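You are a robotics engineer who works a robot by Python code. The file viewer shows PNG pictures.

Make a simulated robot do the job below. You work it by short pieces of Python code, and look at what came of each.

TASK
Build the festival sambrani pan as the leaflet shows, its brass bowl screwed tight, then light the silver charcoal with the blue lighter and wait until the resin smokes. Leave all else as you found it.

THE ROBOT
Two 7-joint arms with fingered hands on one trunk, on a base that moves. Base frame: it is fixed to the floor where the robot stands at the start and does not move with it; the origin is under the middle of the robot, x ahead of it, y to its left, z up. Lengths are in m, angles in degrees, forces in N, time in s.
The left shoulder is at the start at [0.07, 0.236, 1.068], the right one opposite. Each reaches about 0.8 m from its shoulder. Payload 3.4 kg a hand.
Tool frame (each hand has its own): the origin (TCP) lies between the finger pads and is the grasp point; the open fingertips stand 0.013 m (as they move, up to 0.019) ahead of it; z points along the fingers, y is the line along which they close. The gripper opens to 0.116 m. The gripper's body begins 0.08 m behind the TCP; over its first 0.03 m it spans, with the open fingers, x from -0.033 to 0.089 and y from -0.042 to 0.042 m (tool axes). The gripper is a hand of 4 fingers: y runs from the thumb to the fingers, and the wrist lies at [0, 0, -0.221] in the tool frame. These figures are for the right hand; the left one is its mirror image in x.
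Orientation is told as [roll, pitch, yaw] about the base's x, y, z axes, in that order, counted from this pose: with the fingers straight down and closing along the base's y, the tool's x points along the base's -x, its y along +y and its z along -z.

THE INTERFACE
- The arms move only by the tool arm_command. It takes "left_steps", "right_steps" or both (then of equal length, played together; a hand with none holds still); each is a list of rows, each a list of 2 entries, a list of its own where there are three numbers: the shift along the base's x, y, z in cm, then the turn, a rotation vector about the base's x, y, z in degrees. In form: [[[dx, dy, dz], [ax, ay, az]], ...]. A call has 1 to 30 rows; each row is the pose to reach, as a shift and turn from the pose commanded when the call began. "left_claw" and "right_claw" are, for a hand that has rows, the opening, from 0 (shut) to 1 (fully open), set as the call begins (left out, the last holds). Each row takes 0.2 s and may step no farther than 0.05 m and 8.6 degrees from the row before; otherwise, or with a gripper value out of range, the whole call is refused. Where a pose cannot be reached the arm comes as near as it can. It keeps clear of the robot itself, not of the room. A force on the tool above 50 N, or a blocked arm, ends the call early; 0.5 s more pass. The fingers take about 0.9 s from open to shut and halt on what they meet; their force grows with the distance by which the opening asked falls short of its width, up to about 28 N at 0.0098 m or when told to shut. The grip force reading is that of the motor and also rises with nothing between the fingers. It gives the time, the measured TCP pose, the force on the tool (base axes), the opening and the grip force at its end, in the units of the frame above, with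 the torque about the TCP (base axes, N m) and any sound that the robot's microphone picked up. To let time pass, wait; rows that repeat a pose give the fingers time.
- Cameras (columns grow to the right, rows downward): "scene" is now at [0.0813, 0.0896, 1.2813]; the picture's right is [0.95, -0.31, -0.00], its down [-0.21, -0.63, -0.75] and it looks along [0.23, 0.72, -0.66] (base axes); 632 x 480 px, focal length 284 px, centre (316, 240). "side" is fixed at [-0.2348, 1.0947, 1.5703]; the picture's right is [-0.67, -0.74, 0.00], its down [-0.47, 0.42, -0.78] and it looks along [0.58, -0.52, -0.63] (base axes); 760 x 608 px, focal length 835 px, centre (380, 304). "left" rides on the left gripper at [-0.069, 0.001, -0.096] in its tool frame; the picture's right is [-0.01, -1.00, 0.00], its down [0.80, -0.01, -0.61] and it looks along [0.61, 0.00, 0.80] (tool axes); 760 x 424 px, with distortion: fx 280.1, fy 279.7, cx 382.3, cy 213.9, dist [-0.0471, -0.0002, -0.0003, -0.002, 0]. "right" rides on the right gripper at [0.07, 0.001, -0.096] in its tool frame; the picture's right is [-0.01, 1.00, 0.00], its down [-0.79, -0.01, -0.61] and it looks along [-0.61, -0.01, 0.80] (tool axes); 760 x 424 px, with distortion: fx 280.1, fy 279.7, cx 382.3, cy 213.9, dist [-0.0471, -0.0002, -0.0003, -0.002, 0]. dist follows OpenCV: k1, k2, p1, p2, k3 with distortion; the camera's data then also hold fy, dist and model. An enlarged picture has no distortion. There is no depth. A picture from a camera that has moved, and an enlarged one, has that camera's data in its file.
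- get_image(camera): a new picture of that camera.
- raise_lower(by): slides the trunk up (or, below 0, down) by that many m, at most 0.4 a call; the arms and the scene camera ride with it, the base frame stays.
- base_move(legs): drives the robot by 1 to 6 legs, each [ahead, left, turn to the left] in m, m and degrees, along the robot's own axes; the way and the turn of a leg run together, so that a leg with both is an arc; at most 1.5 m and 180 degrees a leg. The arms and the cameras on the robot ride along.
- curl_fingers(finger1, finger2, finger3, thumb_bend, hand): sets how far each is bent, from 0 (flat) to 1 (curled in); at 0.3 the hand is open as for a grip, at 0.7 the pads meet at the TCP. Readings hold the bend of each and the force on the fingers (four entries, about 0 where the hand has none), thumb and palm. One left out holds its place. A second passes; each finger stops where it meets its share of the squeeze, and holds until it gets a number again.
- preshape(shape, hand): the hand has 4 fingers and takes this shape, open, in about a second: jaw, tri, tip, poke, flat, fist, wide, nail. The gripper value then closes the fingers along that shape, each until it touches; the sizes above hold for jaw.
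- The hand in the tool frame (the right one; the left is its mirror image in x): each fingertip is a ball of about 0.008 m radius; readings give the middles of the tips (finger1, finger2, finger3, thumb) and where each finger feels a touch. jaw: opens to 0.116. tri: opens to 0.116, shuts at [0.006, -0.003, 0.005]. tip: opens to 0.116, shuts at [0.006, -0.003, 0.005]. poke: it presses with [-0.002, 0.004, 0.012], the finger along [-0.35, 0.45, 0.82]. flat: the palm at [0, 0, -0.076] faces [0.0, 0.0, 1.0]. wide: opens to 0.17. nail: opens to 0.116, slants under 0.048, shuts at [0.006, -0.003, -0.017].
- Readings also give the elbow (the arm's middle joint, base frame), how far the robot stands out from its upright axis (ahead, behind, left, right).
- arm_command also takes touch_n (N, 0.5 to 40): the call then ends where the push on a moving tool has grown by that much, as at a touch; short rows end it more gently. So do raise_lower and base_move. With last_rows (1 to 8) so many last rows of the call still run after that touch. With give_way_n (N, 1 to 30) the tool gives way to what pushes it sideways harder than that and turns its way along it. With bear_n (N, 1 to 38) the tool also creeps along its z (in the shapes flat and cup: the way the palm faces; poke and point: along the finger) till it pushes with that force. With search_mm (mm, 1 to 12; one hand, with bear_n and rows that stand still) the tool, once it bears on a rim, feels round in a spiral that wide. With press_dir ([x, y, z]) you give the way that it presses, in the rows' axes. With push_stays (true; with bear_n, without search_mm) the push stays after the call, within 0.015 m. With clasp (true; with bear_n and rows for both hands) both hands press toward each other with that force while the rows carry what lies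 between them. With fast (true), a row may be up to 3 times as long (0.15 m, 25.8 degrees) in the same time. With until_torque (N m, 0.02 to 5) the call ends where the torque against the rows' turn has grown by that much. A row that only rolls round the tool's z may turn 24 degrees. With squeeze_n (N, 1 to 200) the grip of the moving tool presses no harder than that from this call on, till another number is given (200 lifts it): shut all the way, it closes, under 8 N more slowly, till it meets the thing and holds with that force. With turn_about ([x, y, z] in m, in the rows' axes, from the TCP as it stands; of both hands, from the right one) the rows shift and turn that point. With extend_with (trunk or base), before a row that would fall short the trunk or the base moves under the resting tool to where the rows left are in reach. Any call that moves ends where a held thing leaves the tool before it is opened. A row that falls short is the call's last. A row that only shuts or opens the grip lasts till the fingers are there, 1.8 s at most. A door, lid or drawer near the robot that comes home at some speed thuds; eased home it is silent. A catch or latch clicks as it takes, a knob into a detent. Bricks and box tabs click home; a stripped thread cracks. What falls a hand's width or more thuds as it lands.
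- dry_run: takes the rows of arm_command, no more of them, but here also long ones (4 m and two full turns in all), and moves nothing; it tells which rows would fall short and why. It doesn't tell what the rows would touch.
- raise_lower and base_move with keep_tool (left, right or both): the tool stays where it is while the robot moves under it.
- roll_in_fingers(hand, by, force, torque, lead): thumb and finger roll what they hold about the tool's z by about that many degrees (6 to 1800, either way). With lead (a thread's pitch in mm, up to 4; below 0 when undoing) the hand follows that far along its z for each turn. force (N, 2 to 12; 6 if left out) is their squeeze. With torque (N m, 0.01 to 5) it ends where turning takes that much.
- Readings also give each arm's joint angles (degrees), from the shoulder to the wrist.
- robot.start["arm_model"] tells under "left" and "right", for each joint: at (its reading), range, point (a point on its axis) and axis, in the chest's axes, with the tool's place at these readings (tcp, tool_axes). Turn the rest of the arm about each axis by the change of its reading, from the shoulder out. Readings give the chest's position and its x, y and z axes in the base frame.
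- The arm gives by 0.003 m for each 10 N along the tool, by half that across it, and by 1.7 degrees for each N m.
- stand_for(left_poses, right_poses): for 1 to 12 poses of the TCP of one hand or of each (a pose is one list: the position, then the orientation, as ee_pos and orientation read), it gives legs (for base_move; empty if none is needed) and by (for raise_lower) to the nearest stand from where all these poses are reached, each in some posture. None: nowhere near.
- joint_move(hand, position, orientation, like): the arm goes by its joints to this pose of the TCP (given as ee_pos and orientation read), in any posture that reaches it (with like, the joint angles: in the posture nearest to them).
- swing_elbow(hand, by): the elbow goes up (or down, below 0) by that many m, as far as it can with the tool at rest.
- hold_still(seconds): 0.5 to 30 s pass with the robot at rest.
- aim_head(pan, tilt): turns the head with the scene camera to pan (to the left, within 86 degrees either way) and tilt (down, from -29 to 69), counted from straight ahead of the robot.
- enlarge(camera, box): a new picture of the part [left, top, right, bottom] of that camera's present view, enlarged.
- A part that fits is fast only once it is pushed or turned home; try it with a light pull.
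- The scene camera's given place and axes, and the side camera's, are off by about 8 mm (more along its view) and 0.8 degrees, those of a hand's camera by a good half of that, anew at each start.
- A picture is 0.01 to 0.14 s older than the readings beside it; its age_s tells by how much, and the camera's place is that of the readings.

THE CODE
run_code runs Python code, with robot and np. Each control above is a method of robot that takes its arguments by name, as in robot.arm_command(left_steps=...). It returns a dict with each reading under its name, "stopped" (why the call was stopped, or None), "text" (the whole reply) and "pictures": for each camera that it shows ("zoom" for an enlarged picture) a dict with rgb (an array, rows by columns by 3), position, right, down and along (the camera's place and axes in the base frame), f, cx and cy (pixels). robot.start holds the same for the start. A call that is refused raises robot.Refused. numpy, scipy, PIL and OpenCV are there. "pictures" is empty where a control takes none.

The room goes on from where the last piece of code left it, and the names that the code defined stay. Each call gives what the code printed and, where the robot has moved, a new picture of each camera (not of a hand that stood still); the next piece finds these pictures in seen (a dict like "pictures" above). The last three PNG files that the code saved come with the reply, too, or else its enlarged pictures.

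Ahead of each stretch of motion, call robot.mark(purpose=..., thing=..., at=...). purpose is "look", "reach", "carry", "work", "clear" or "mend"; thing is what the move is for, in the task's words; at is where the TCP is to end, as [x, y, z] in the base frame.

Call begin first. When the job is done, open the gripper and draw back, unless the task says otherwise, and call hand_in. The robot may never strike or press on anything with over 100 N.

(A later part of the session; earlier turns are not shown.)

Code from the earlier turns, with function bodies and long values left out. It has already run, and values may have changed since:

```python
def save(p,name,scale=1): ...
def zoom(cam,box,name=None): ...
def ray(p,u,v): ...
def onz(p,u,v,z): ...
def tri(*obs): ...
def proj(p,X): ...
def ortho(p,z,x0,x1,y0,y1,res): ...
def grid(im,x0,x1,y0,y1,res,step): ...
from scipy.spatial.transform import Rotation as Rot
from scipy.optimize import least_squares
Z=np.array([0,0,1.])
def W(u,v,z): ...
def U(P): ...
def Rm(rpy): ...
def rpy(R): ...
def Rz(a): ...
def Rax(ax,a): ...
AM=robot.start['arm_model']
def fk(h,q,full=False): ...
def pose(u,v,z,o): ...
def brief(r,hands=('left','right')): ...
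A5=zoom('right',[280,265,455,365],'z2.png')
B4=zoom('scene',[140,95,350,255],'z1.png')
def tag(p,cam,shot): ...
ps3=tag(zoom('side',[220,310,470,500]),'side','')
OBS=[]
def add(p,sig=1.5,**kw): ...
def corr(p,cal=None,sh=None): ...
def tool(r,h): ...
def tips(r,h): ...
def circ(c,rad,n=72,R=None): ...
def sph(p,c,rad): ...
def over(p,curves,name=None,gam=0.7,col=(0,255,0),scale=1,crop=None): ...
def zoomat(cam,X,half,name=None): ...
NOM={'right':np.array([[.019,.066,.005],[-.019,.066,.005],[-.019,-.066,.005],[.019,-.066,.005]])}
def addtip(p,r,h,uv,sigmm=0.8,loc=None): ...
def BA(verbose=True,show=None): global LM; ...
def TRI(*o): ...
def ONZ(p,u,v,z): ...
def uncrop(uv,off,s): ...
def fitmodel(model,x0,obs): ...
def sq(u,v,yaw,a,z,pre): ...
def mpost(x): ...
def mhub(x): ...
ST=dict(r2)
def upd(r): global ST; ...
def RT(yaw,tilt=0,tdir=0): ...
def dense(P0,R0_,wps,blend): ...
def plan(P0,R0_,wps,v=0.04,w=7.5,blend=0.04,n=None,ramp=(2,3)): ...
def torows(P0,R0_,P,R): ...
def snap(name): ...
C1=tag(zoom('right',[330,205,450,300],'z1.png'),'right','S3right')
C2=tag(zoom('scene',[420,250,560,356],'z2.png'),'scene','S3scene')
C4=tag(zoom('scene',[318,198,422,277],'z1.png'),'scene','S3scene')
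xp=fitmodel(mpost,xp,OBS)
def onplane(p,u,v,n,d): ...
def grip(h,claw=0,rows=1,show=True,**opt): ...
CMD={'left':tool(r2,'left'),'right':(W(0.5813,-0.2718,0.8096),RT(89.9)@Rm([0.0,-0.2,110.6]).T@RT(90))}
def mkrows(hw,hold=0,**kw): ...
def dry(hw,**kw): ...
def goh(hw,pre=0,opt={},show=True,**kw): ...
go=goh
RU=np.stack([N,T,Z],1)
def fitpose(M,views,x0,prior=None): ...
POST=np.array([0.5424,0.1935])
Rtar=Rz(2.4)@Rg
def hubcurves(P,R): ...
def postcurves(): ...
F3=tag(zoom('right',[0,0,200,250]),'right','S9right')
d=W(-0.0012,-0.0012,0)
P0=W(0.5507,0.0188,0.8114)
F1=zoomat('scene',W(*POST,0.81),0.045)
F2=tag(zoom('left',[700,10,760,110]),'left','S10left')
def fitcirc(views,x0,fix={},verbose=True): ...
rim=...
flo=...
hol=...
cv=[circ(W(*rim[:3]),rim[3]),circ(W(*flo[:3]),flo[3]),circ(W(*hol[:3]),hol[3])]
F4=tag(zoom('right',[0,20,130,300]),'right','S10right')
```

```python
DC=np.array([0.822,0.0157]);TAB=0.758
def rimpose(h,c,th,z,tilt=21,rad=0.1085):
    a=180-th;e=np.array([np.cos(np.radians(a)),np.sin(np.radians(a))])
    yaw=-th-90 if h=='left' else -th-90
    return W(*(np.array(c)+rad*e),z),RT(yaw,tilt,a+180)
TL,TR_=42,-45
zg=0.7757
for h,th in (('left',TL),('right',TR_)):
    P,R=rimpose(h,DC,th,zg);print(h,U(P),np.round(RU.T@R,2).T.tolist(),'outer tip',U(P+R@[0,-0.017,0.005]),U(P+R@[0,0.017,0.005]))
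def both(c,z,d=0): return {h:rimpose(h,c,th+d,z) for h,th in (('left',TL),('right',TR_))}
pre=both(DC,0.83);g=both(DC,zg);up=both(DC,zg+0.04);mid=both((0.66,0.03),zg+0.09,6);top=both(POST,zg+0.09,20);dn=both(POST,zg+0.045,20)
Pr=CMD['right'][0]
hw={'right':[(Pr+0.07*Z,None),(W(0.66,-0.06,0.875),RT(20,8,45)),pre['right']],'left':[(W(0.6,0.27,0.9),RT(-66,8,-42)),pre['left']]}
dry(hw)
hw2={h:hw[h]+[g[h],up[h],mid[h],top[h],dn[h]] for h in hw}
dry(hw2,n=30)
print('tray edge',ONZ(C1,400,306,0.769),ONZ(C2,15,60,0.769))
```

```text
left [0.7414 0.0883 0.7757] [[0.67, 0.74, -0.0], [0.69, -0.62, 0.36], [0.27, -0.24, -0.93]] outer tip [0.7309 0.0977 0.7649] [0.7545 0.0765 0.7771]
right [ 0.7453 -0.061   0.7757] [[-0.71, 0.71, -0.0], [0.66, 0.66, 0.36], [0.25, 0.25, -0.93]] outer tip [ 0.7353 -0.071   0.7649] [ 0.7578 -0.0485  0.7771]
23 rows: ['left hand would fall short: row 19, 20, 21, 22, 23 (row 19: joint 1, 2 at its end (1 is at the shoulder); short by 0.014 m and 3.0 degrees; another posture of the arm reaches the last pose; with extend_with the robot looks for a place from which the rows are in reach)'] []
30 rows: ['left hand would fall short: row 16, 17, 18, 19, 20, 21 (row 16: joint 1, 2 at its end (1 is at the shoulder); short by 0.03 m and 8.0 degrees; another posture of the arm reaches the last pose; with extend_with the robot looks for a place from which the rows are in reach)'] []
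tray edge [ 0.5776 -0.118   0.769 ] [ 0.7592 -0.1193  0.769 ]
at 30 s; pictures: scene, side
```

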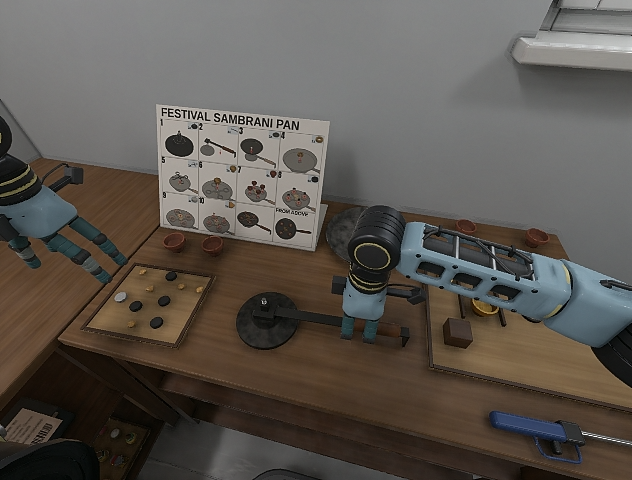

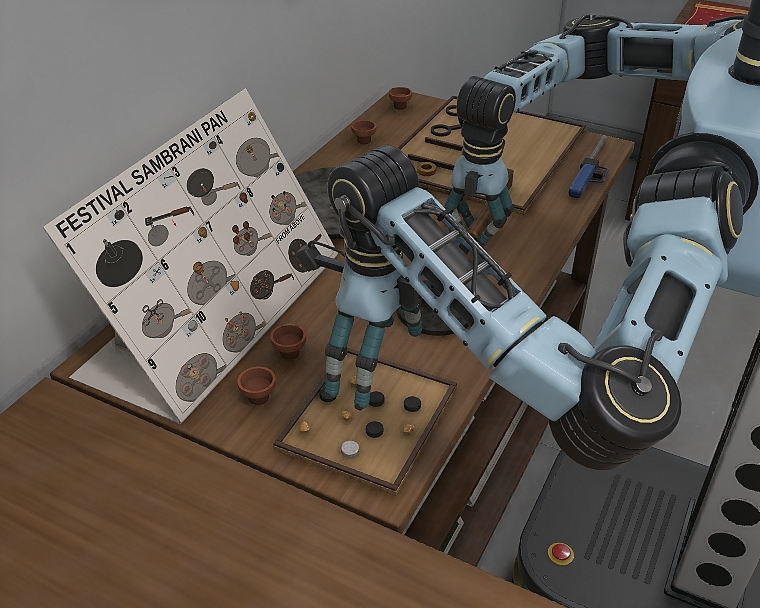

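```python
for via in [[(W(0.52,0.40,0.87),RT(-30,20,-20))],[(W(0.50,0.40,0.88),RT(-30,30,-20)),(W(0.6,0.2,0.89),RT(-90,30,-42))],[(W(0.48,0.3,0.89),RT(-50,25,-42))],[(W(0.58,0.45,0.86),RT(-20,25,0)),(W(0.65,0.25,0.88),RT(-80,25,-30))]]:
    dry({'left':via+[pre['left']]})
def chest(r=None):
    r=r or ST;return np.array(r['chest position']),np.array(r['chest axes']).T
def fkw(h,q,r=None):
    c,A=chest(r);P,R,pts=fk(h,q,True);return c+A@P,A@R,[c+A@p for p in pts]
def ik(h,P,R,q0,wq=0.002):
    lo,hi=np.array(AM[h]['range']).T
    def f(q):
        p,Rq,_=fkw(h,q);return np.concatenate([(p-P)*1000,Rot.from_matrix(Rq@R.T).as_rotvec(degrees=True)*2,(q-np.array(q0))*wq])
    s=least_squares(f,np.clip(q0,lo+.01,hi-.01),bounds=(lo,hi));return s.x,np.linalg.norm(s.fun[:6])
qL,e=ik('left',*pre['left'],[80,25,-80,60,85,-75,0]);print(np.round(qL),e,U(fkw('left',qL)[2][3]))
q0=np.array(ST['left_joint angles'])
for t in np.linspace(0,1,11):
    P,R,pts=fkw('left',q0+(qL-q0)*t);print(round(t,1),U(P),'z',U(R[:,2]),'elbow',U(pts[3]))
```

```text
21 rows: ['left hand would fall short: row 18, 19, 20, 21 (row 18: joint 1, 2 at its end (1 is at the shoulder); short by 0.018 m and 5.0 degrees; another posture of the arm reaches the last pose; with extend_with the robot looks for a place from which the rows are in reach)'] []
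22 rows: ['left hand would fall short: row 19, 20, 21, 22 (row 19: joint 1, 2 at its end (1 is at the shoulder); short by 0.004 m and 1.0 degrees; another posture of the arm reaches the last pose; with extend_with the robot looks for a place from which the rows are in reach)'] []
21 rows: ['left hand would fall short: row 8, 9 (row 8: joint 4 at its end (1 is at the shoulder); short by 0.024 m and 7.0 degrees; another posture of the arm reaches the last pose; with extend_with the robot looks for a place from which the rows are in reach)'] []
22 rows: ['left hand would fall short: row 19, 20, 21, 22 (row 19: joint 1, 2 at its end (1 is at the shoulder); short by 0.016 m and 4.0 degrees; another posture of the arm reaches the last pose; with extend_with the robot looks for a place from which the rows are in reach)'] []
[ 80.  26. -82.  79.  77. -71.  11.] 0.00010336265285908911 [0.4734 0.3633 1.031 ]
0.0 [0.4893 0.4844 0.9261] z [ 0.0002 -0.0014 -1.    ] elbow [0.2176 0.5363 1.019 ]
0.1 [0.5104 0.4709 0.8931] z [ 0.033  -0.1309 -0.9909] elbow [0.2247 0.5296 0.9918]
0.2 [0.5377 0.4447 0.8628] z [ 0.062  -0.249  -0.9665] elbow [0.2404 0.5199 0.9666]
0.3 [0.5693 0.4062 0.8382] z [ 0.0815 -0.3487 -0.9337] elbow [0.264  0.5072 0.946 ]
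0.4 [0.6023 0.3574 0.8214] z [ 0.0892 -0.4245 -0.9011] elbow [0.2937 0.4916 0.932 ]
0.5 [0.6333 0.3018 0.8125] z [ 0.088  -0.4719 -0.8773] elbow [0.3276 0.4736 0.9264]
0.6 [0.66   0.2438 0.8103] z [ 0.0849 -0.4881 -0.8687] elbow [0.3632 0.4536 0.9301]
0.7 [0.6817 0.1886 0.8122] z [ 0.0905 -0.4717 -0.8772] elbow [0.3978 0.432  0.9433]
0.8 [0.7    0.1415 0.8161] z [ 0.1167 -0.4229 -0.8987] elbow [0.429  0.4094 0.9653]
0.9 [0.7184 0.107  0.8213] z [ 0.1735 -0.3441 -0.9228] elbow [0.4548 0.3863 0.9951]
1.0 [0.7414 0.0883 0.83  ] z [ 0.2663 -0.2398 -0.9336] elbow [0.4734 0.3633 1.031 ]
at 30 s; pictures: scene, side
```

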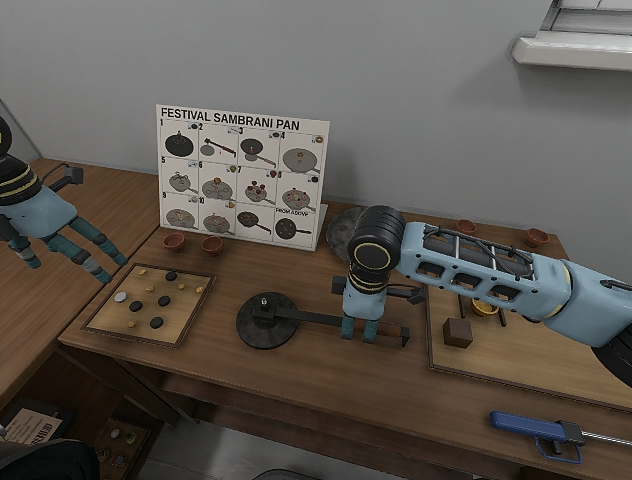

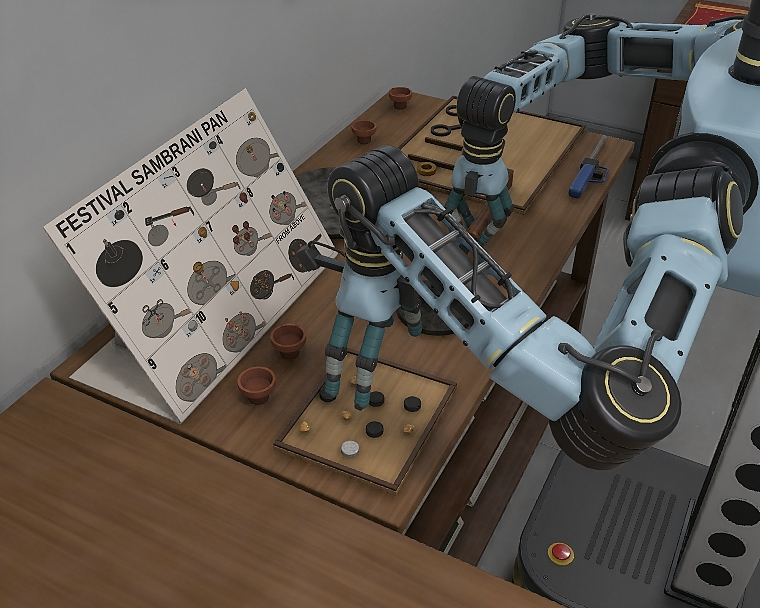

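```python
for via in [[(W(0.52,0.29,0.895),RT(-50,20,-42))],[(W(0.53,0.25,0.90),RT(-60,18,-42))],[(W(0.55,0.27,0.90),RT(-60,21,-42))]]:
    hw['left']=via+[pre['left']]
    dry(hw)
    dry({h:hw[h]+[g[h],up[h],mid[h],top[h],dn[h]] for h in hw},n=30)
```

```text
23 rows: ['left hand would fall short: row 20, 21, 22, 23 (row 20: joint 1, 2 at its end (1 is at the shoulder); short by 0.024 m and 6.0 degrees; another posture of the arm reaches the last pose; with extend_with the robot looks for a place from which the rows are in reach)'] []
30 rows: ['left hand would fall short: row 16, 17, 18, 19, 20, 21 (row 16: joint 1, 2 at its end (1 is at the shoulder); short by 0.015 m and 4.0 degrees; another posture of the arm reaches the last pose; with extend_with the robot looks for a place from which the rows are in reach)'] []
23 rows: ['left hand would fall short: row 20, 21, 22, 23 (row 20: joint 1, 2 at its end (1 is at the shoulder); short by 0.025 m and 6.0 degrees; another posture of the arm reaches the last pose; with extend_with the robot looks for a place from which the rows are in reach)'] []
30 rows: ['left hand would fall short: row 16, 17, 18, 19, 20, 21 (row 16: joint 1, 2 at its end (1 is at the shoulder); short by 0.017 m and 4.0 degrees; another posture of the arm reaches the last pose; with extend_with the robot looks for a place from which the rows are in reach)'] []
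23 rows: ['left hand would fall short: row 20, 21, 22, 23 (row 20: joint 1, 2 at its end (1 is at the shoulder); short by 0.022 m and 6.0 degrees; another posture of the arm reaches the last pose; with extend_with the robot looks for a place from which the rows are in reach)'] []
30 rows: ['left hand would fall short: row 16, 17, 18, 19, 20, 21 (row 16: joint 1, 2 at its end (1 is at the shoulder); short by 0.014 m and 3.0 degrees; another posture of the arm reaches the last pose; with extend_with the robot looks for a place from which the rows are in reach)'] []
at 30 s; pictures: scene, side
```

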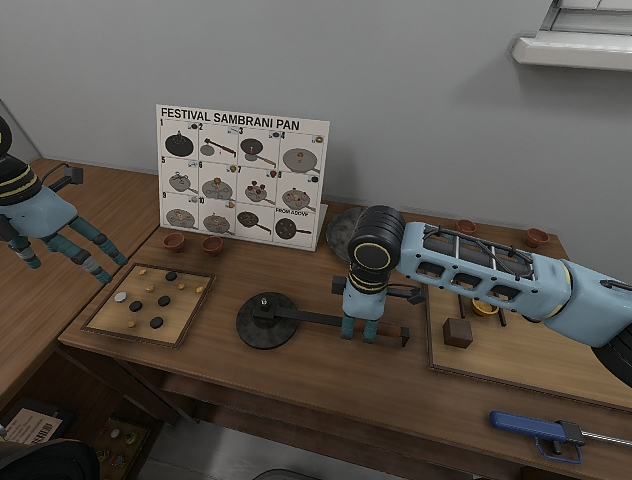

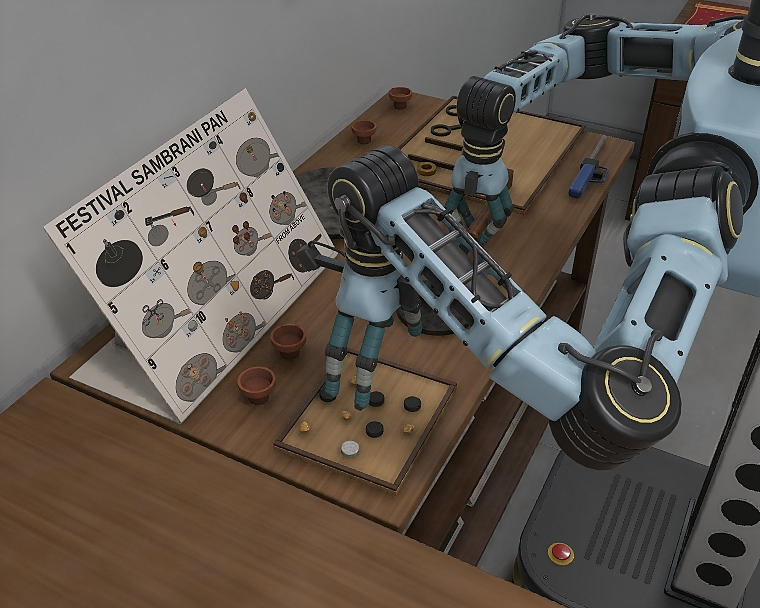

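```python
preL=rimpose('left',DC,TL,0.885)
qL,e=ik('left',*preL,[80,25,-80,70,85,-75,10]);print(np.round(qL),e)
for t in np.linspace(0,1,11):
    P,R,pts=fkw('left',q0+(qL-q0)*t);tp=[U(P+R@a) for a in NOM['left']];print(round(t,1),U(P),'low tip',min(tp,key=lambda a:a[2]),'cam',U(P+R@[-0.08,0,-0.1]))
robot.mark(purpose='clear',thing='handle',at=(Pr+0.07*Z).tolist())
r=go({'right':[(Pr+0.05*Z,None)]},pre=1,opt=dict(right_claw=0.36),ramp=(2,1))
robot.mark(purpose='reach',thing='dish',at=g['right'][0].tolist())
r=go({'right':[(W(0.6,-0.01,0.875),RT(60,5,45)),(W(0.7,-0.06,0.865),RT(-5,15,45)),pre['right']]},opt=dict(right_claw=0.17),ramp=(1,3))
```

```text
[ 86.  26. -80.  80.  81. -77.  11.] 3.5678302471489336e-05
0.0 [0.4893 0.4844 0.9261] low tip [0.4701 0.5504 0.921 ] cam [0.5692 0.4848 1.0261]
0.1 [0.5101 0.4704 0.8969] low tip [0.5004 0.537  0.8825] cam [0.5858 0.4735 1.0001]
0.2 [0.5376 0.4437 0.871 ] low tip [0.5399 0.5088 0.8487] cam [0.6071 0.4472 0.9785]
0.3 [0.5699 0.4049 0.8516] low tip [0.586  0.466  0.8241] cam [0.6308 0.4066 0.9643]
0.4 [0.6037 0.3562 0.8407] low tip [0.6345 0.4105 0.8116] cam [0.6531 0.3541 0.9588]
0.5 [0.6354 0.3009 0.8381] low tip [0.6804 0.3458 0.8117] cam [0.67   0.2934 0.9611]
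0.6 [0.6624 0.2434 0.8423] low tip [0.7195 0.2765 0.8226] cam [0.6787 0.2294 0.9685]
0.7 [0.6841 0.1887 0.8505] low tip [0.6181 0.1977 0.8331] cam [0.6785 0.1678 0.9767]
0.8 [0.702  0.1418 0.8603] low tip [0.6433 0.1673 0.8349] cam [0.6719 0.1145 0.9817]
0.9 [0.7197 0.1073 0.871 ] low tip [0.673  0.1482 0.8413] cam [0.664  0.0748 0.9817]
1.0 [0.7414 0.0883 0.885 ] low tip [0.6842 0.1142 0.8567] cam [0.6612 0.0528 0.9784]
t 32.0 stopped: None base [0.1301, 0.0803, 20.7] chest z 1.0706
  right U [0.5521 0.0193 0.8503] rpy [0.3, -0.2, 112.9] F [-0.2, 0.1, 0.0] Tq [-0.04, 0.0, -0.01] w 0.0418 gf 0.1 ff [0.0, 0.0, 0.0, 0.0, 0.0, 0.0] q [81.0, 21.2, -80.8, 104.7, 83.6, -97.4, -99.9]
  >> ["right joints allow a turn about the tool's z of: [270.0, -70.0]"]
   off mm [1.4 0.5 1.4] deg [-0.   0.1  0. ] tips [[0.0185, 0.0286, 0.0054], [-0.0186, 0.0298, 0.0047], [-0.0189, -0.0287, 0.0051], [0.0191, -0.0293, 0.0051]] touch None
t 36.6 stopped: None base [0.1301, 0.0803, 20.7] chest z 1.0667
  right U [ 0.7465 -0.0594  0.8299] rpy [20.9, -0.1, -24.6] F [0.2, 0.0, 0.3] Tq [0.02, 0.03, 0.01] w 0.0195 gf 0.0 ff [0.0, 0.0, 0.0, 0.0, 0.0, 0.0] q [72.6, 30.0, -69.7, 80.9, 72.2, -77.5, 2.1]
  >> ["right joints allow a turn about the tool's z of: [210.0, -170.0]"]
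   off mm [ 1.2  1.7 -0.1] deg [-0.1  0.  -0.1] tips [[0.0187, 0.0174, 0.0044], [-0.019, 0.0178, 0.0041], [-0.0192, -0.0183, 0.004], [0.0189, -0.0183, 0.0048]] touch None
at 37 s; pictures: scene, right, side
```

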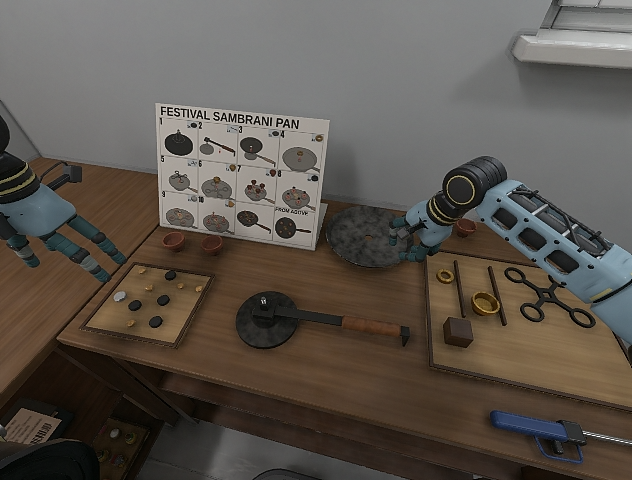

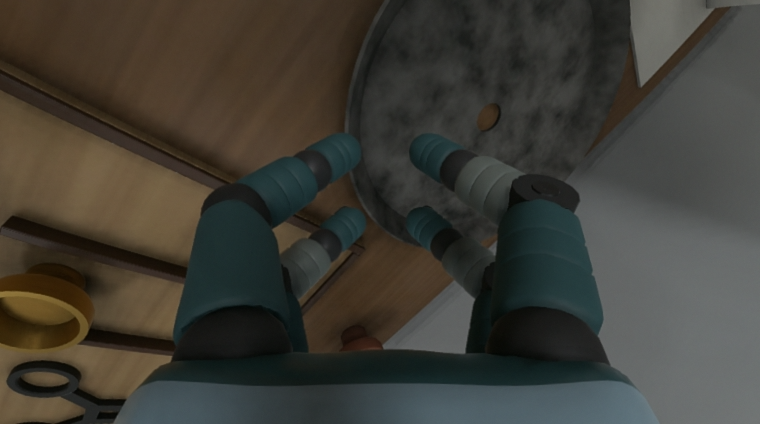

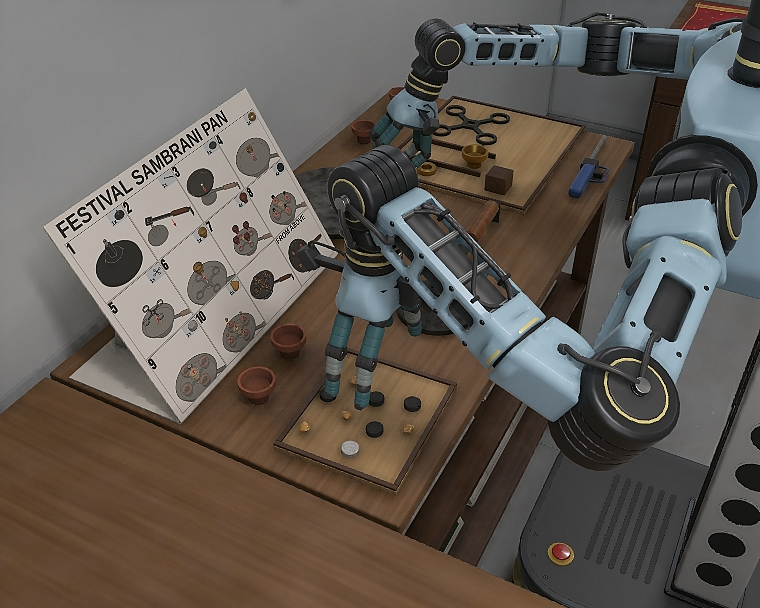

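```python
snap('S11')
G1=tag(zoom('right',[330,0,650,200]),'right','S11right')
over(G1,cv,'z1.png')
preL=rimpose('left',DC,TL,0.91)
qL,e=ik('left',*preL,[86,25,-80,80,85,-78,10]);print(np.round(qL),e)
print(min(U(fkw('left',q0+(qL-q0)*t)[0]+fkw('left',q0+(qL-q0)*t)[1]@a)[2] for t in np.linspace(0,1,21) for a in NOM['left']))
robot.mark(purpose='reach',thing='dish',at=g['left'][0].tolist())
r=upd(robot.joint_move(hand='left',position=preL[0].tolist(),orientation=rpy(preL[1]).tolist(),like=qL.tolist()))
CMD['left']=preL;brief(r);print(U(tool(r,'left')[0]-preL[0]))
```

```text
[ 89.  26. -80.  79.  83. -79.  10.] 4.457767720346569e-06
0.8169892265784269
t 39.9 stopped: None base [0.1301, 0.0803, 20.7] chest z 1.0735
  left U [0.7434 0.0884 0.9087] rpy [20.9, -0.1, -111.4] F [-0.3, 0.1, -0.9] Tq [0.0, -0.03, 0.01] w 0.116 gf 0.0 ff [0.0, 0.0, 0.0, 0.1, 0.1, 0.0] q [86.3, 26.1, -76.6, 80.1, 80.5, -80.3, 11.0]
  right U [ 0.7478 -0.0609  0.8307] rpy [20.9, 0.0, -24.5] F [-0.1, -0.6, 0.1] Tq [0.0, -0.02, -0.03] w 0.0195 gf 0.0 ff [0.0, 0.0, 0.0, 0.0, 0.0, 0.0] q [72.1, 30.1, -69.9, 81.2, 71.9, -76.9, 2.2]
[ 0.0021  0.0001 -0.0013]
at 40 s; pictures: scene, left, side, z1.png
```

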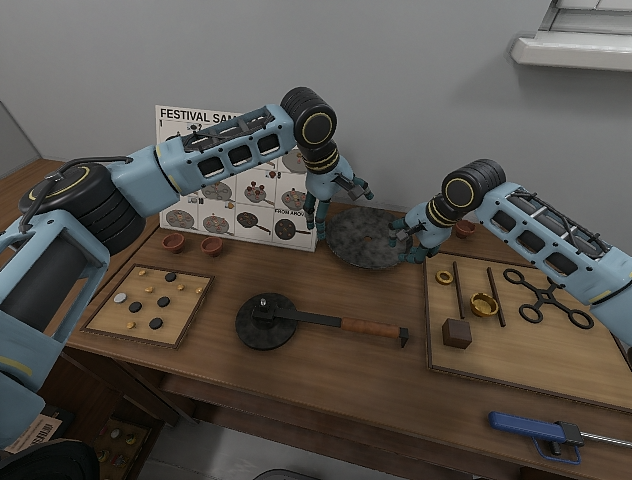

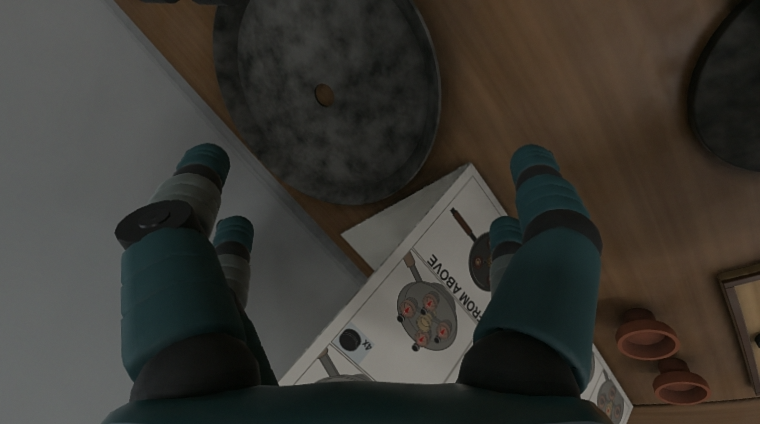

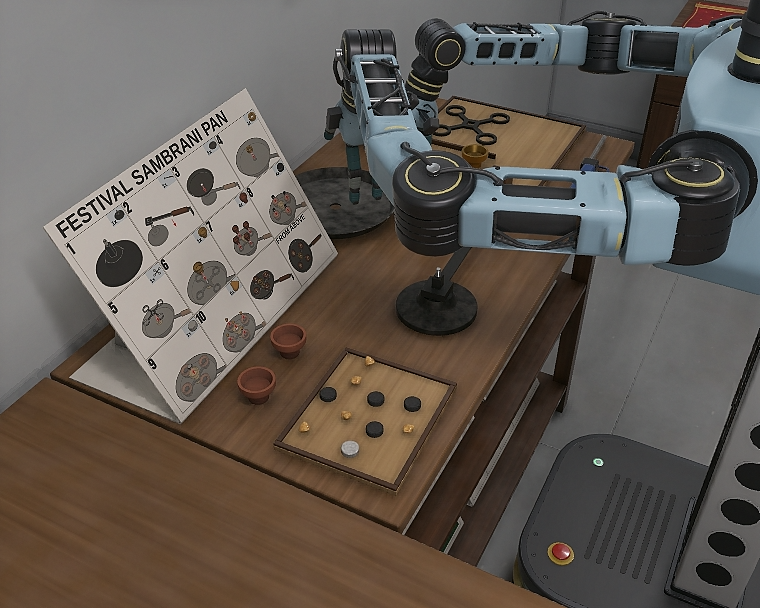

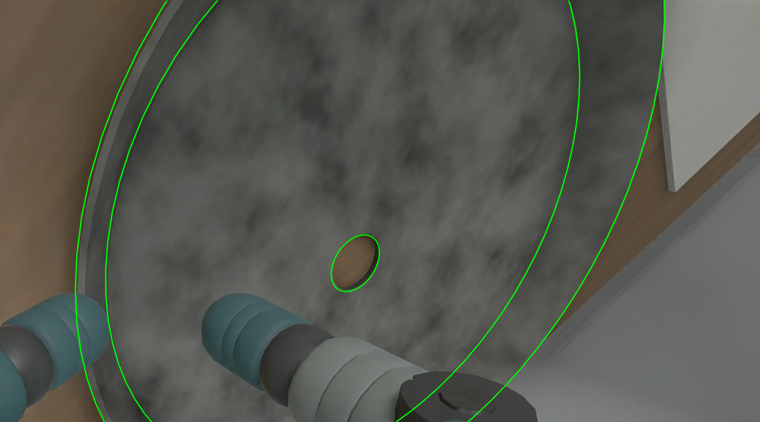

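```python
snap('S12')
G2=tag(zoom('left',[200,0,460,215]),'left','S12left');over(G2,cv,'z1.png',gam=0.5)
G3=tag(zoom('left',[595,295,725,415]),'left','S12left');over(G3,[],'z2.png',gam=0.5)
G4=zoomat('side',W(*POST,0.815),0.04);over(G4,postcurves(),'z3.png',gam=0.5)
```

```text
at 40 s; pictures: z1.png, z2.png, z3.png
```

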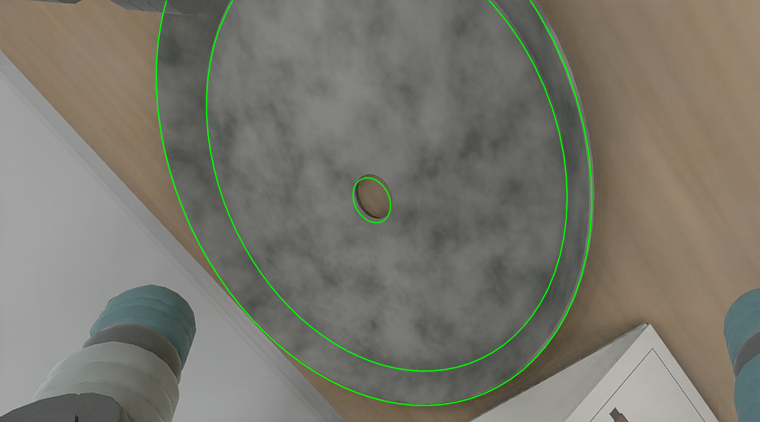

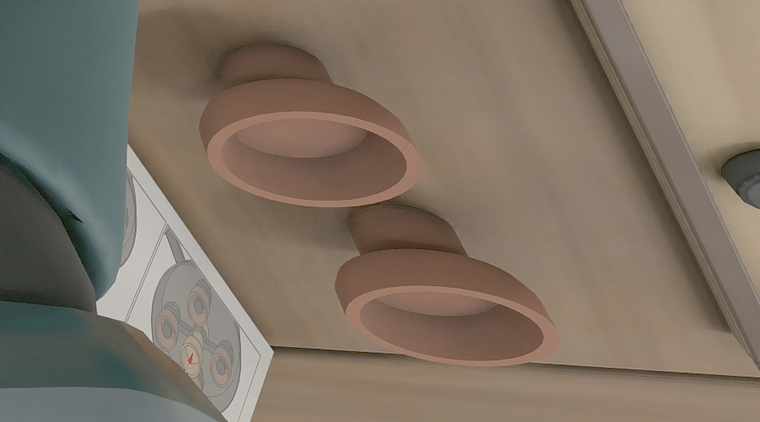

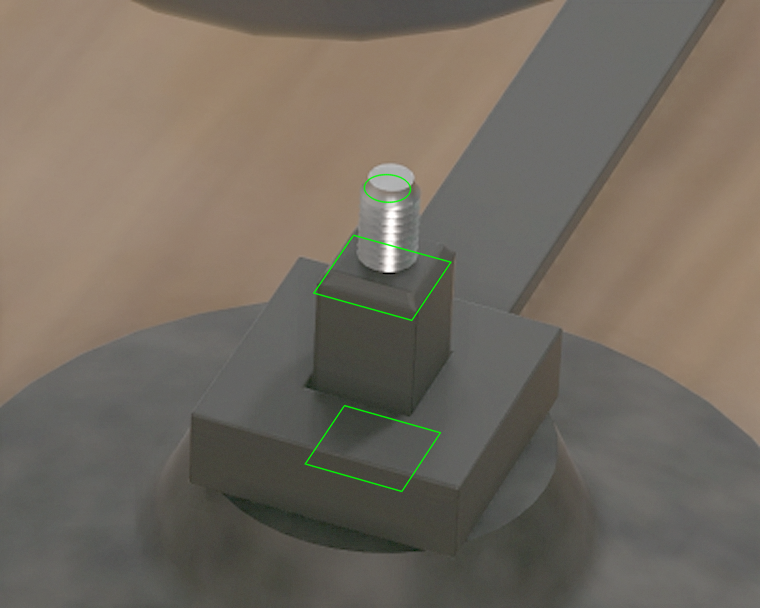

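```python
add(G4,PT=(390,178),Ptfl=(316,284),Ptnl=(415,311),Ptnr=(455,253))
add(G2,DH=(373,197));add(G1,DH=(356,263));add(F3,DH=(92,202))
add(G2,LBR=(650,323))
add(G3,2.0,K2=(314,159),K1=(452,326));add(ps3,K2=(209,94),K1=(112,226));add(B4,K1=(102,434),K2=(217,445))
BA(show=['PT','DH','K1','K2','K3','K4','Cs','SP','BW','LBR'])
xp=fitmodel(mpost,xp,OBS);print(np.degrees(xp[2]))
rim=fitcirc([(C4,[(45,205),(300,51),(582,262),(350,422),(100,328)]),(A5,[(67,245),(692,260),(380,88)]),(F3,[(345,310),(130,0),(280,403)]),(G2,[(595,200),(156,80),(424,404)]),(G1,[(77,290),(664,20)])],rim)
print(ONZ(G4,456,556,0.7913),TRI((G4,458,487),(F1,200,342)))
```

```text
side [ 2.9 -2.   5.6] [-0.23 -0.04 -0.06] sd [1.7 1.9 2.1]
scene [  4.9   4.4 -10.5] [-0.29  0.3  -0.75] sd [1.  1.3 0.9]
left [ 4.5 -0.6 -1.7] [-0.15  0.29  0.31] sd [0.5 0.8 0.9]
right [-2.1  2.6 -1.6] [-0.1  -0.09 -0.08] sd [0.5 0.8 0.9]
BW [ 0.656  -0.2273  0.7956] [1.2 0.9 1.5]
Cs [0.5172 0.5053 0.7707] [0.5 0.5 1.1]
DH [0.8225 0.0153 0.7606] [1.  0.6 1.4]
K1 [0.6743 0.4741 0.793 ] [0.8 0.8 1.2]
K2 [0.6849 0.3801 0.792 ] [0.7 0.8 1.2]
K3 [ 0.8947 -0.2265  0.7919] [1.4 0.9 1.5]
K4 [ 0.8994 -0.3985  0.792 ] [1.8 1.3 1.8]
LBR [0.7438 0.1419 0.7628] [0.8 0.8 1.5]
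PT [0.542  0.193  0.8355] [0.3 0.3 1. ]
SP [ 0.7255 -0.1613  0.7775] [1.2 0.9 1.4]
tipdz [np.float64(0.0006110506136260516)] rms 0.519769704990845 [('LTnr', 'S1left', [0.5, -2.4]), ('Hnr', 'S1right', [-1.2, 2.4])]
fit [0.5419 0.193  0.0446 0.0069 0.7922 0.8208 0.8355] sd [0.0001 0.0001 0.0063 0.     0.0001 0.0001 0.0002] rms 0.5826371376999803
2.5564412618449244
circle [0.8223 0.0157 0.7768 0.1121] sd [0.9  0.23 0.66 0.37] rms 0.73
[0.5229 0.2094 0.7913] (array([0.5225, 0.211 , 0.8042]), [0.0, 0.0])
at 40 s; pictures: none, as the robot has not moved
```

```python
POST=np.array([0.5419,0.1930]);DC=np.array([0.8223,0.0157]);zg=0.7765
g=both(DC,zg);OFF={'left':W(0.002,0,-0.001),'right':W(0.002,0.0005,0.0005)}
robot.mark(purpose='reach',thing='dish',at=g['left'][0].tolist())
r=go({h:[(g[h][0]-OFF[h],g[h][1])] for h in g},opt=dict(left_claw=0.17,right_claw=0.17),v=0.025,ramp=(2,5))
for h in g: print(h,np.round(U(tool(r,h)[0]-g[h][0])*1e3,1))
```

```text
t 42.2 stopped: None base [0.1301, 0.0802, 20.7] chest z 1.07
  left U [0.7413 0.0876 0.7781] rpy [21.1, 0.0, -111.3] F [1.1, -0.3, 3.7] Tq [-0.03, 0.03, 0.01] w 0.0176 gf 0.0 ff [0.0, 0.0, 1.1, 0.0, 2.4, 0.1] q [74.9, 26.2, -82.9, 78.5, 72.8, -66.8, 10.7]
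  right U [ 0.7438 -0.0628  0.7787] rpy [21.0, -0.2, -24.5] F [0.8, -1.2, 6.2] Tq [-0.08, 0.05, -0.02] w 0.0195 gf 0.0 ff [0.1, 0.0, 1.3, 0.1, 4.1, 0.0] q [67.4, 29.8, -71.4, 79.6, 68.9, -71.9, 1.2]
  >> ["left joints allow a turn about the tool's z of: [180.0, -200.0]", "right joints allow a turn about the tool's z of: [210.0, -170.0]"]
   off mm [ 1.7 -0.7  0.6] deg [-0.1 -0.1  0.2] tips [[-0.0192, 0.0169, 0.0042], [0.0197, 0.0165, 0.0051], [0.0188, -0.015, 0.0037], [-0.0187, -0.0149, 0.0034]] touch [None, None, [0.0193, -0.0154, 0.0134], [-0.0176, -0.0159, 0.0125]]
   off mm [ 0.2 -1.3  2.7] deg [-0.1 -0.1  0. ] tips [[0.0187, 0.0174, 0.0044], [-0.019, 0.0178, 0.0041], [-0.0184, -0.0177, 0.0047], [0.0191, -0.016, 0.0038]] touch [None, None, [-0.0179, -0.0184, 0.0131], [0.019, -0.0179, 0.0135]]
left [-0.3 -0.7  1.6]
right [-1.8 -1.8  2.2]
at 42 s; pictures: scene, right, left, side
```

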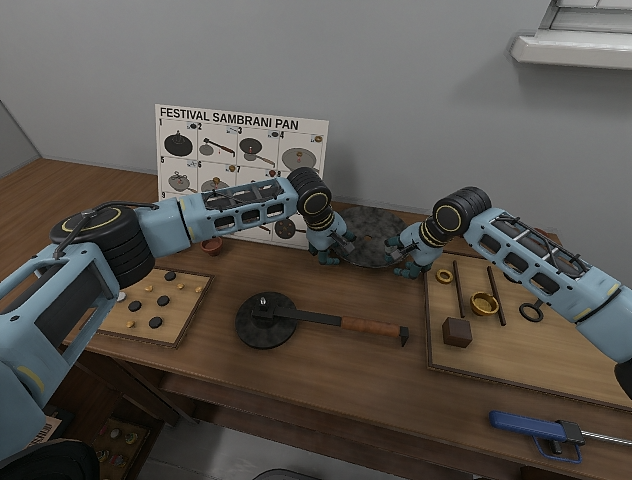

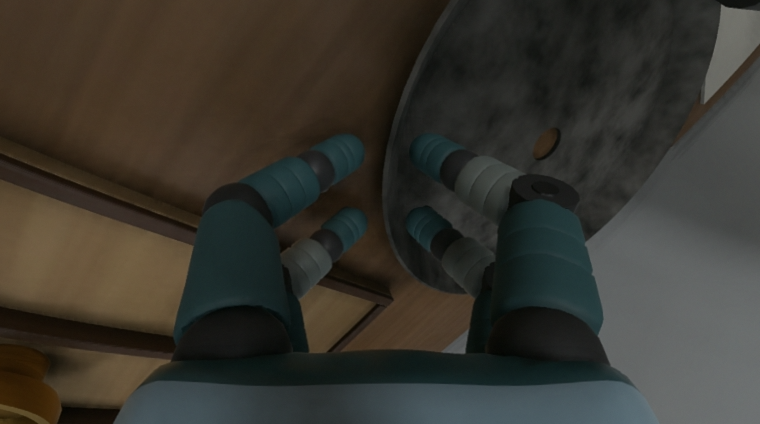

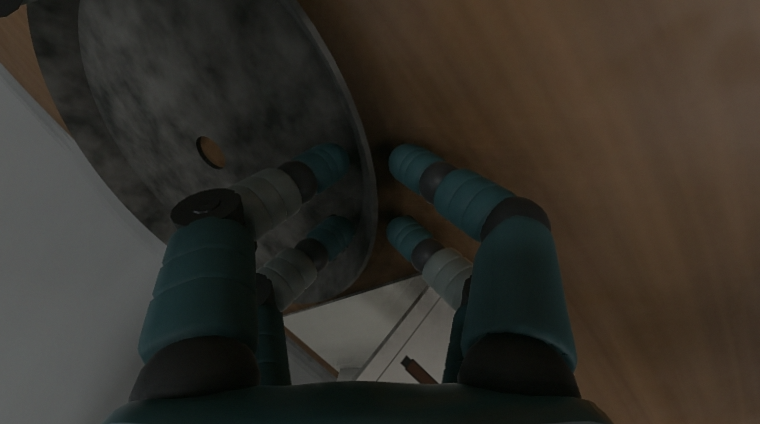

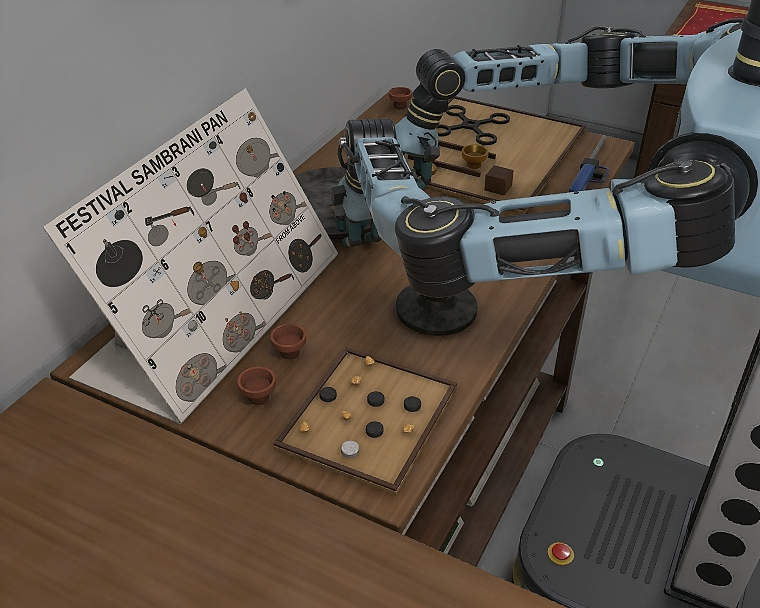

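```python
snap('S13')
z0=[[[0,0,0],[0,0,0]]]
r=upd(robot.arm_command(left_steps=z0,right_steps=z0,left_claw=0,right_claw=0));brief(r)
for h in g: print(h,r[h+'_fingertips'],r.get(h+'_touch'))
```

```text
t 43.1 stopped: None base [0.1301, 0.0803, 20.7] chest z 1.0691
  left U [0.7405 0.0876 0.7775] rpy [21.1, 0.0, -111.3] F [0.8, -0.3, 0.9] Tq [0.01, 0.0, 0.06] w 0.0 gf 14.5 ff [1.2, 0.6, 0.1, 0.0, 0.1, 0.0] q [74.9, 26.2, -82.9, 78.5, 72.7, -66.8, 10.8]
  right U [ 0.7442 -0.061   0.7773] rpy [21.0, -0.2, -24.5] F [-0.2, 1.2, 1.4] Tq [-0.01, -0.02, -0.02] w 0.0044 gf 0.0 ff [0.4, 0.5, 0.7, 0.0, 0.2, 0.0] q [67.3, 29.8, -71.5, 79.7, 68.7, -71.7, 1.3]
  >> ["left joints allow a turn about the tool's z of: [180.0, -200.0]", "right joints allow a turn about the tool's z of: [210.0, -170.0]"]
left [[-0.0188, 0.0123, 0.0054], [0.0189, 0.0123, 0.0046], [0.019, -0.007, 0.0047], [-0.0192, -0.0065, 0.0052]] [[-0.0189, 0.0057, 0.0067], [0.0191, 0.0055, 0.0074], None, None]
right [[0.0195, 0.0141, 0.0044], [-0.0193, 0.0142, 0.0047], [-0.0189, -0.0102, 0.0048], [0.0191, -0.0087, 0.0048]] [[0.0204, 0.0063, 0.0074], [-0.0201, 0.0067, 0.0075], [-0.0174, -0.0111, 0.014], None]
at 43 s; pictures: scene, right, left, side
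```

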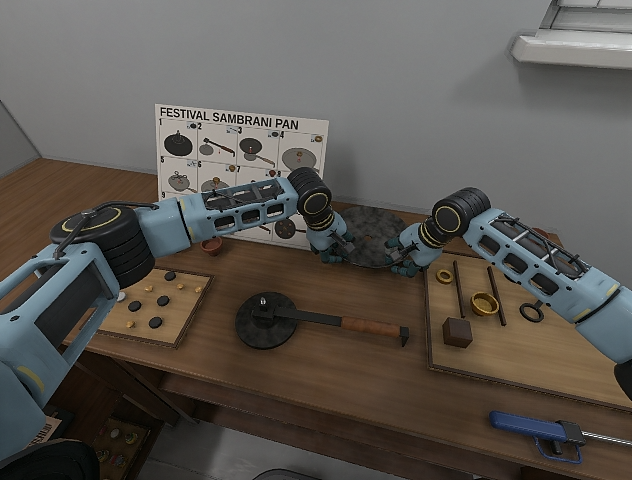

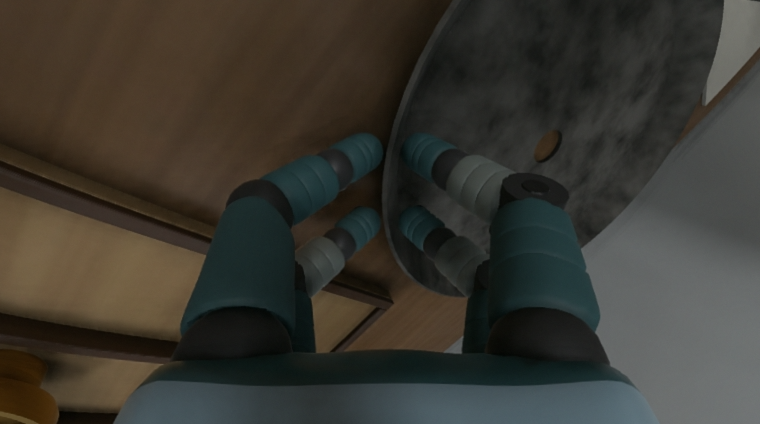

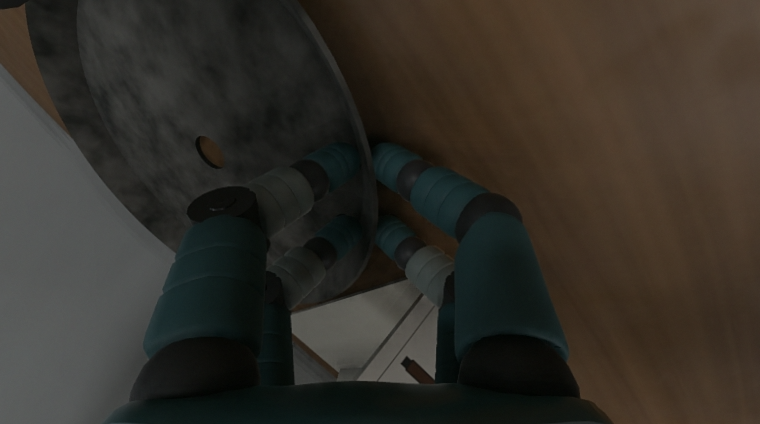

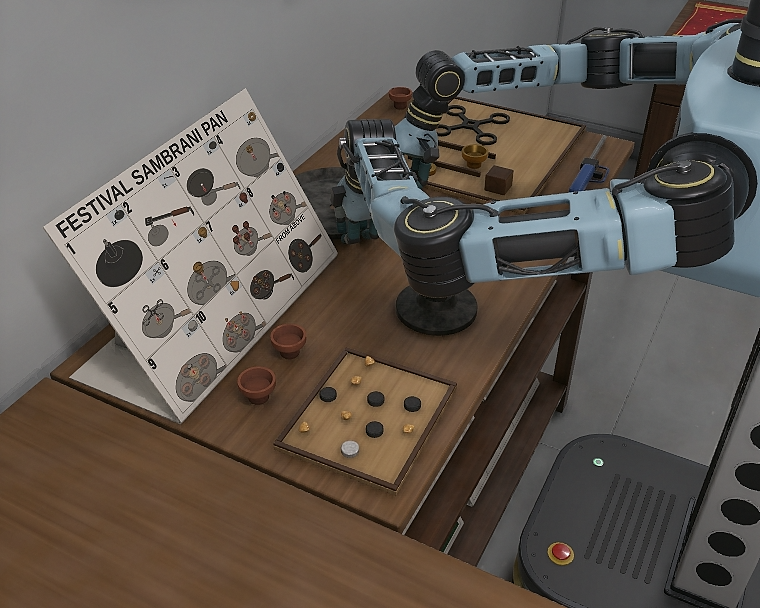

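```python
r=upd(robot.hold_still(seconds=0.5));brief(r)
for h in g: print(h,r[h+'_fingertips'],r.get(h+'_touch'),r[h+'_mean force'])
```

```text
t 43.6 stopped: None base [0.1301, 0.0803, 20.7] chest z 1.0694
  left U [0.7409 0.0882 0.7754] rpy [21.2, 0.0, -111.3] F [1.3, -1.7, -1.1] Tq [0.06, -0.21, 0.01] w 0.0017 gf 27.6 ff [25.2, 26.6, 25.0, 0.0, 24.7, 0.1] q [74.8, 26.3, -83.0, 78.9, 72.4, -66.6, 11.1]
  right U [ 0.7435 -0.0614  0.7762] rpy [21.0, -0.2, -24.5] F [-1.0, 3.8, 0.3] Tq [0.07, -0.09, -0.02] w 0.0013 gf 27.9 ff [13.7, 14.1, 12.2, 0.0, 14.1, 0.1] q [67.2, 29.7, -71.5, 79.7, 68.7, -71.6, 1.4]
left [[-0.0198, 0.0099, 0.0043], [0.019, 0.0087, 0.0038], [0.0194, -0.0043, 0.0038], [-0.0185, -0.0045, 0.0034]] [[-0.0181, 0.0035, 0.0049], [0.0204, 0.0051, 0.0054], [0.0184, 0.0004, 0.0033], [-0.0178, -0.0003, 0.0021]] [1.32, -0.81, 0.28]
right [[0.0189, 0.0106, 0.0044], [-0.0195, 0.011, 0.0034], [-0.02, -0.0027, 0.0037], [0.0184, -0.0025, 0.0026]] [[0.0189, 0.0056, 0.0055], [-0.0195, 0.0061, 0.0058], [-0.0179, 0.0021, 0.0019], [0.0181, 0.0017, 0.0016]] [0.06, 1.23, 0.57]
at 44 s; pictures: scene, right, side
```

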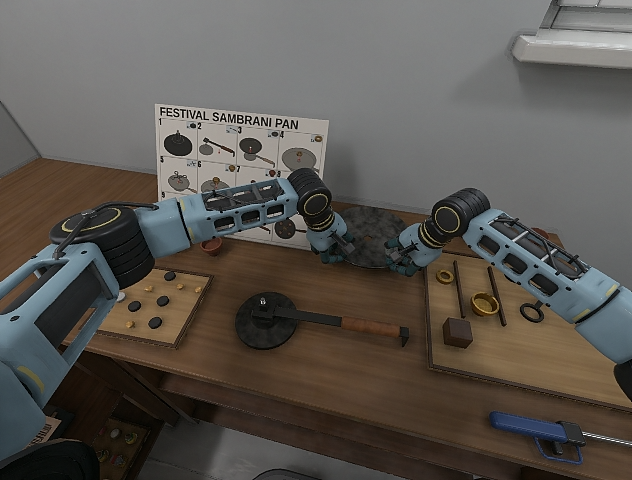

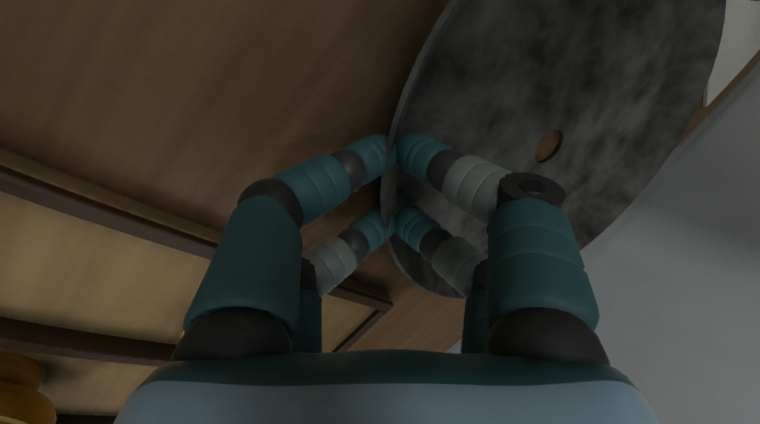

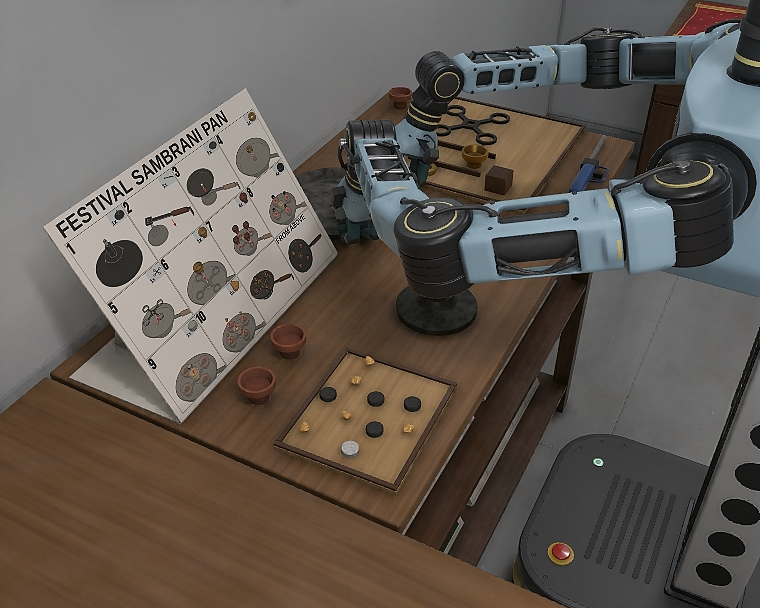

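```python
snap('S14')
OBJ=[W(*DC,0.7615),np.eye(3)]
def carry2(wps,opt={},dryonly=False,**kw):
    P,R=plan(OBJ[0],OBJ[1],wps,**kw);a={};end={}
    for h in ('left','right'):
        p0,r0=CMD[h];dR=R@OBJ[1].T
        Ph=P+dR@(p0-OBJ[0]);Rh=dR@r0;a[h+'_steps']=torows(p0,r0,Ph,Rh);end[h]=(Ph[-1],Rh[-1])
    if dryonly: print(len(P),robot.dry_run(**a)['text'].split('\n')[0]);return
    before={h:tool(ST,h)[0] for h in end}
    r=upd(robot.arm_command(**a,**opt))
    if r['stopped'] is None:
        CMD.update(end);OBJ[:]=[P[-1],R[-1]]
    else:
        d=np.mean([tool(r,h)[0]-before[h] for h in end],0)
        for h in end: CMD[h]=(CMD[h][0]+d,CMD[h][1])
        OBJ[0]=OBJ[0]+d
    brief(r)
    for h in end: print('   ',h,'off',np.round(U(tool(r,h)[0]-CMD[h][0])*1e3,1),r.get(h+'_touch'))
    return r
robot.mark(purpose='carry',thing='dish',at=rimpose('left',POST,TL+20,0.82)[0].tolist())
r=carry2([(OBJ[0]+W(-0.01,-0.002,0.04),None)],v=0.012)
```

```text
t 45.4 stopped: None base [0.1301, 0.0802, 20.7] chest z 1.0695
  left U [0.7304 0.0853 0.8141] rpy [21.0, -0.7, -111.3] F [0.4, -3.4, -3.6] Tq [-0.39, 0.08, 0.0] w 0.0018 gf 28.3 ff [29.5, 20.8, 25.4, 0.0, 24.5, 0.0] q [77.5, 28.1, -80.6, 83.5, 74.6, -71.2, 13.2]
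  right U [ 0.7343 -0.0629  0.8137] rpy [21.0, 0.7, -24.5] F [-1.1, 2.7, -3.3] Tq [0.21, 0.32, 0.08] w 0.0022 gf 28.1 ff [28.8, 20.9, 24.0, 0.1, 25.5, 0.0] q [69.4, 32.1, -69.1, 84.7, 71.1, -76.4, 3.3]
  >> ["left joints allow a turn about the tool's z of: [180.0, -160.0]", "right joints allow a turn about the tool's z of: [210.0, -170.0]"]
    left off [ 0.8 -1.  -3.4] [[-0.0184, 0.0038, 0.0037], [0.0194, 0.0035, 0.0045], [0.0177, -0.0012, 0.0031], [-0.0173, 0.0006, 0.0012]]
    right off [ 0.7  0.6 -2.3] [[0.0192, 0.0067, 0.0039], [-0.0187, 0.0053, 0.0041], [-0.0182, 0.0029, 0.0029], [0.0178, 0.0018, 0.0027]]
at 45 s; pictures: scene, right, left, side
```

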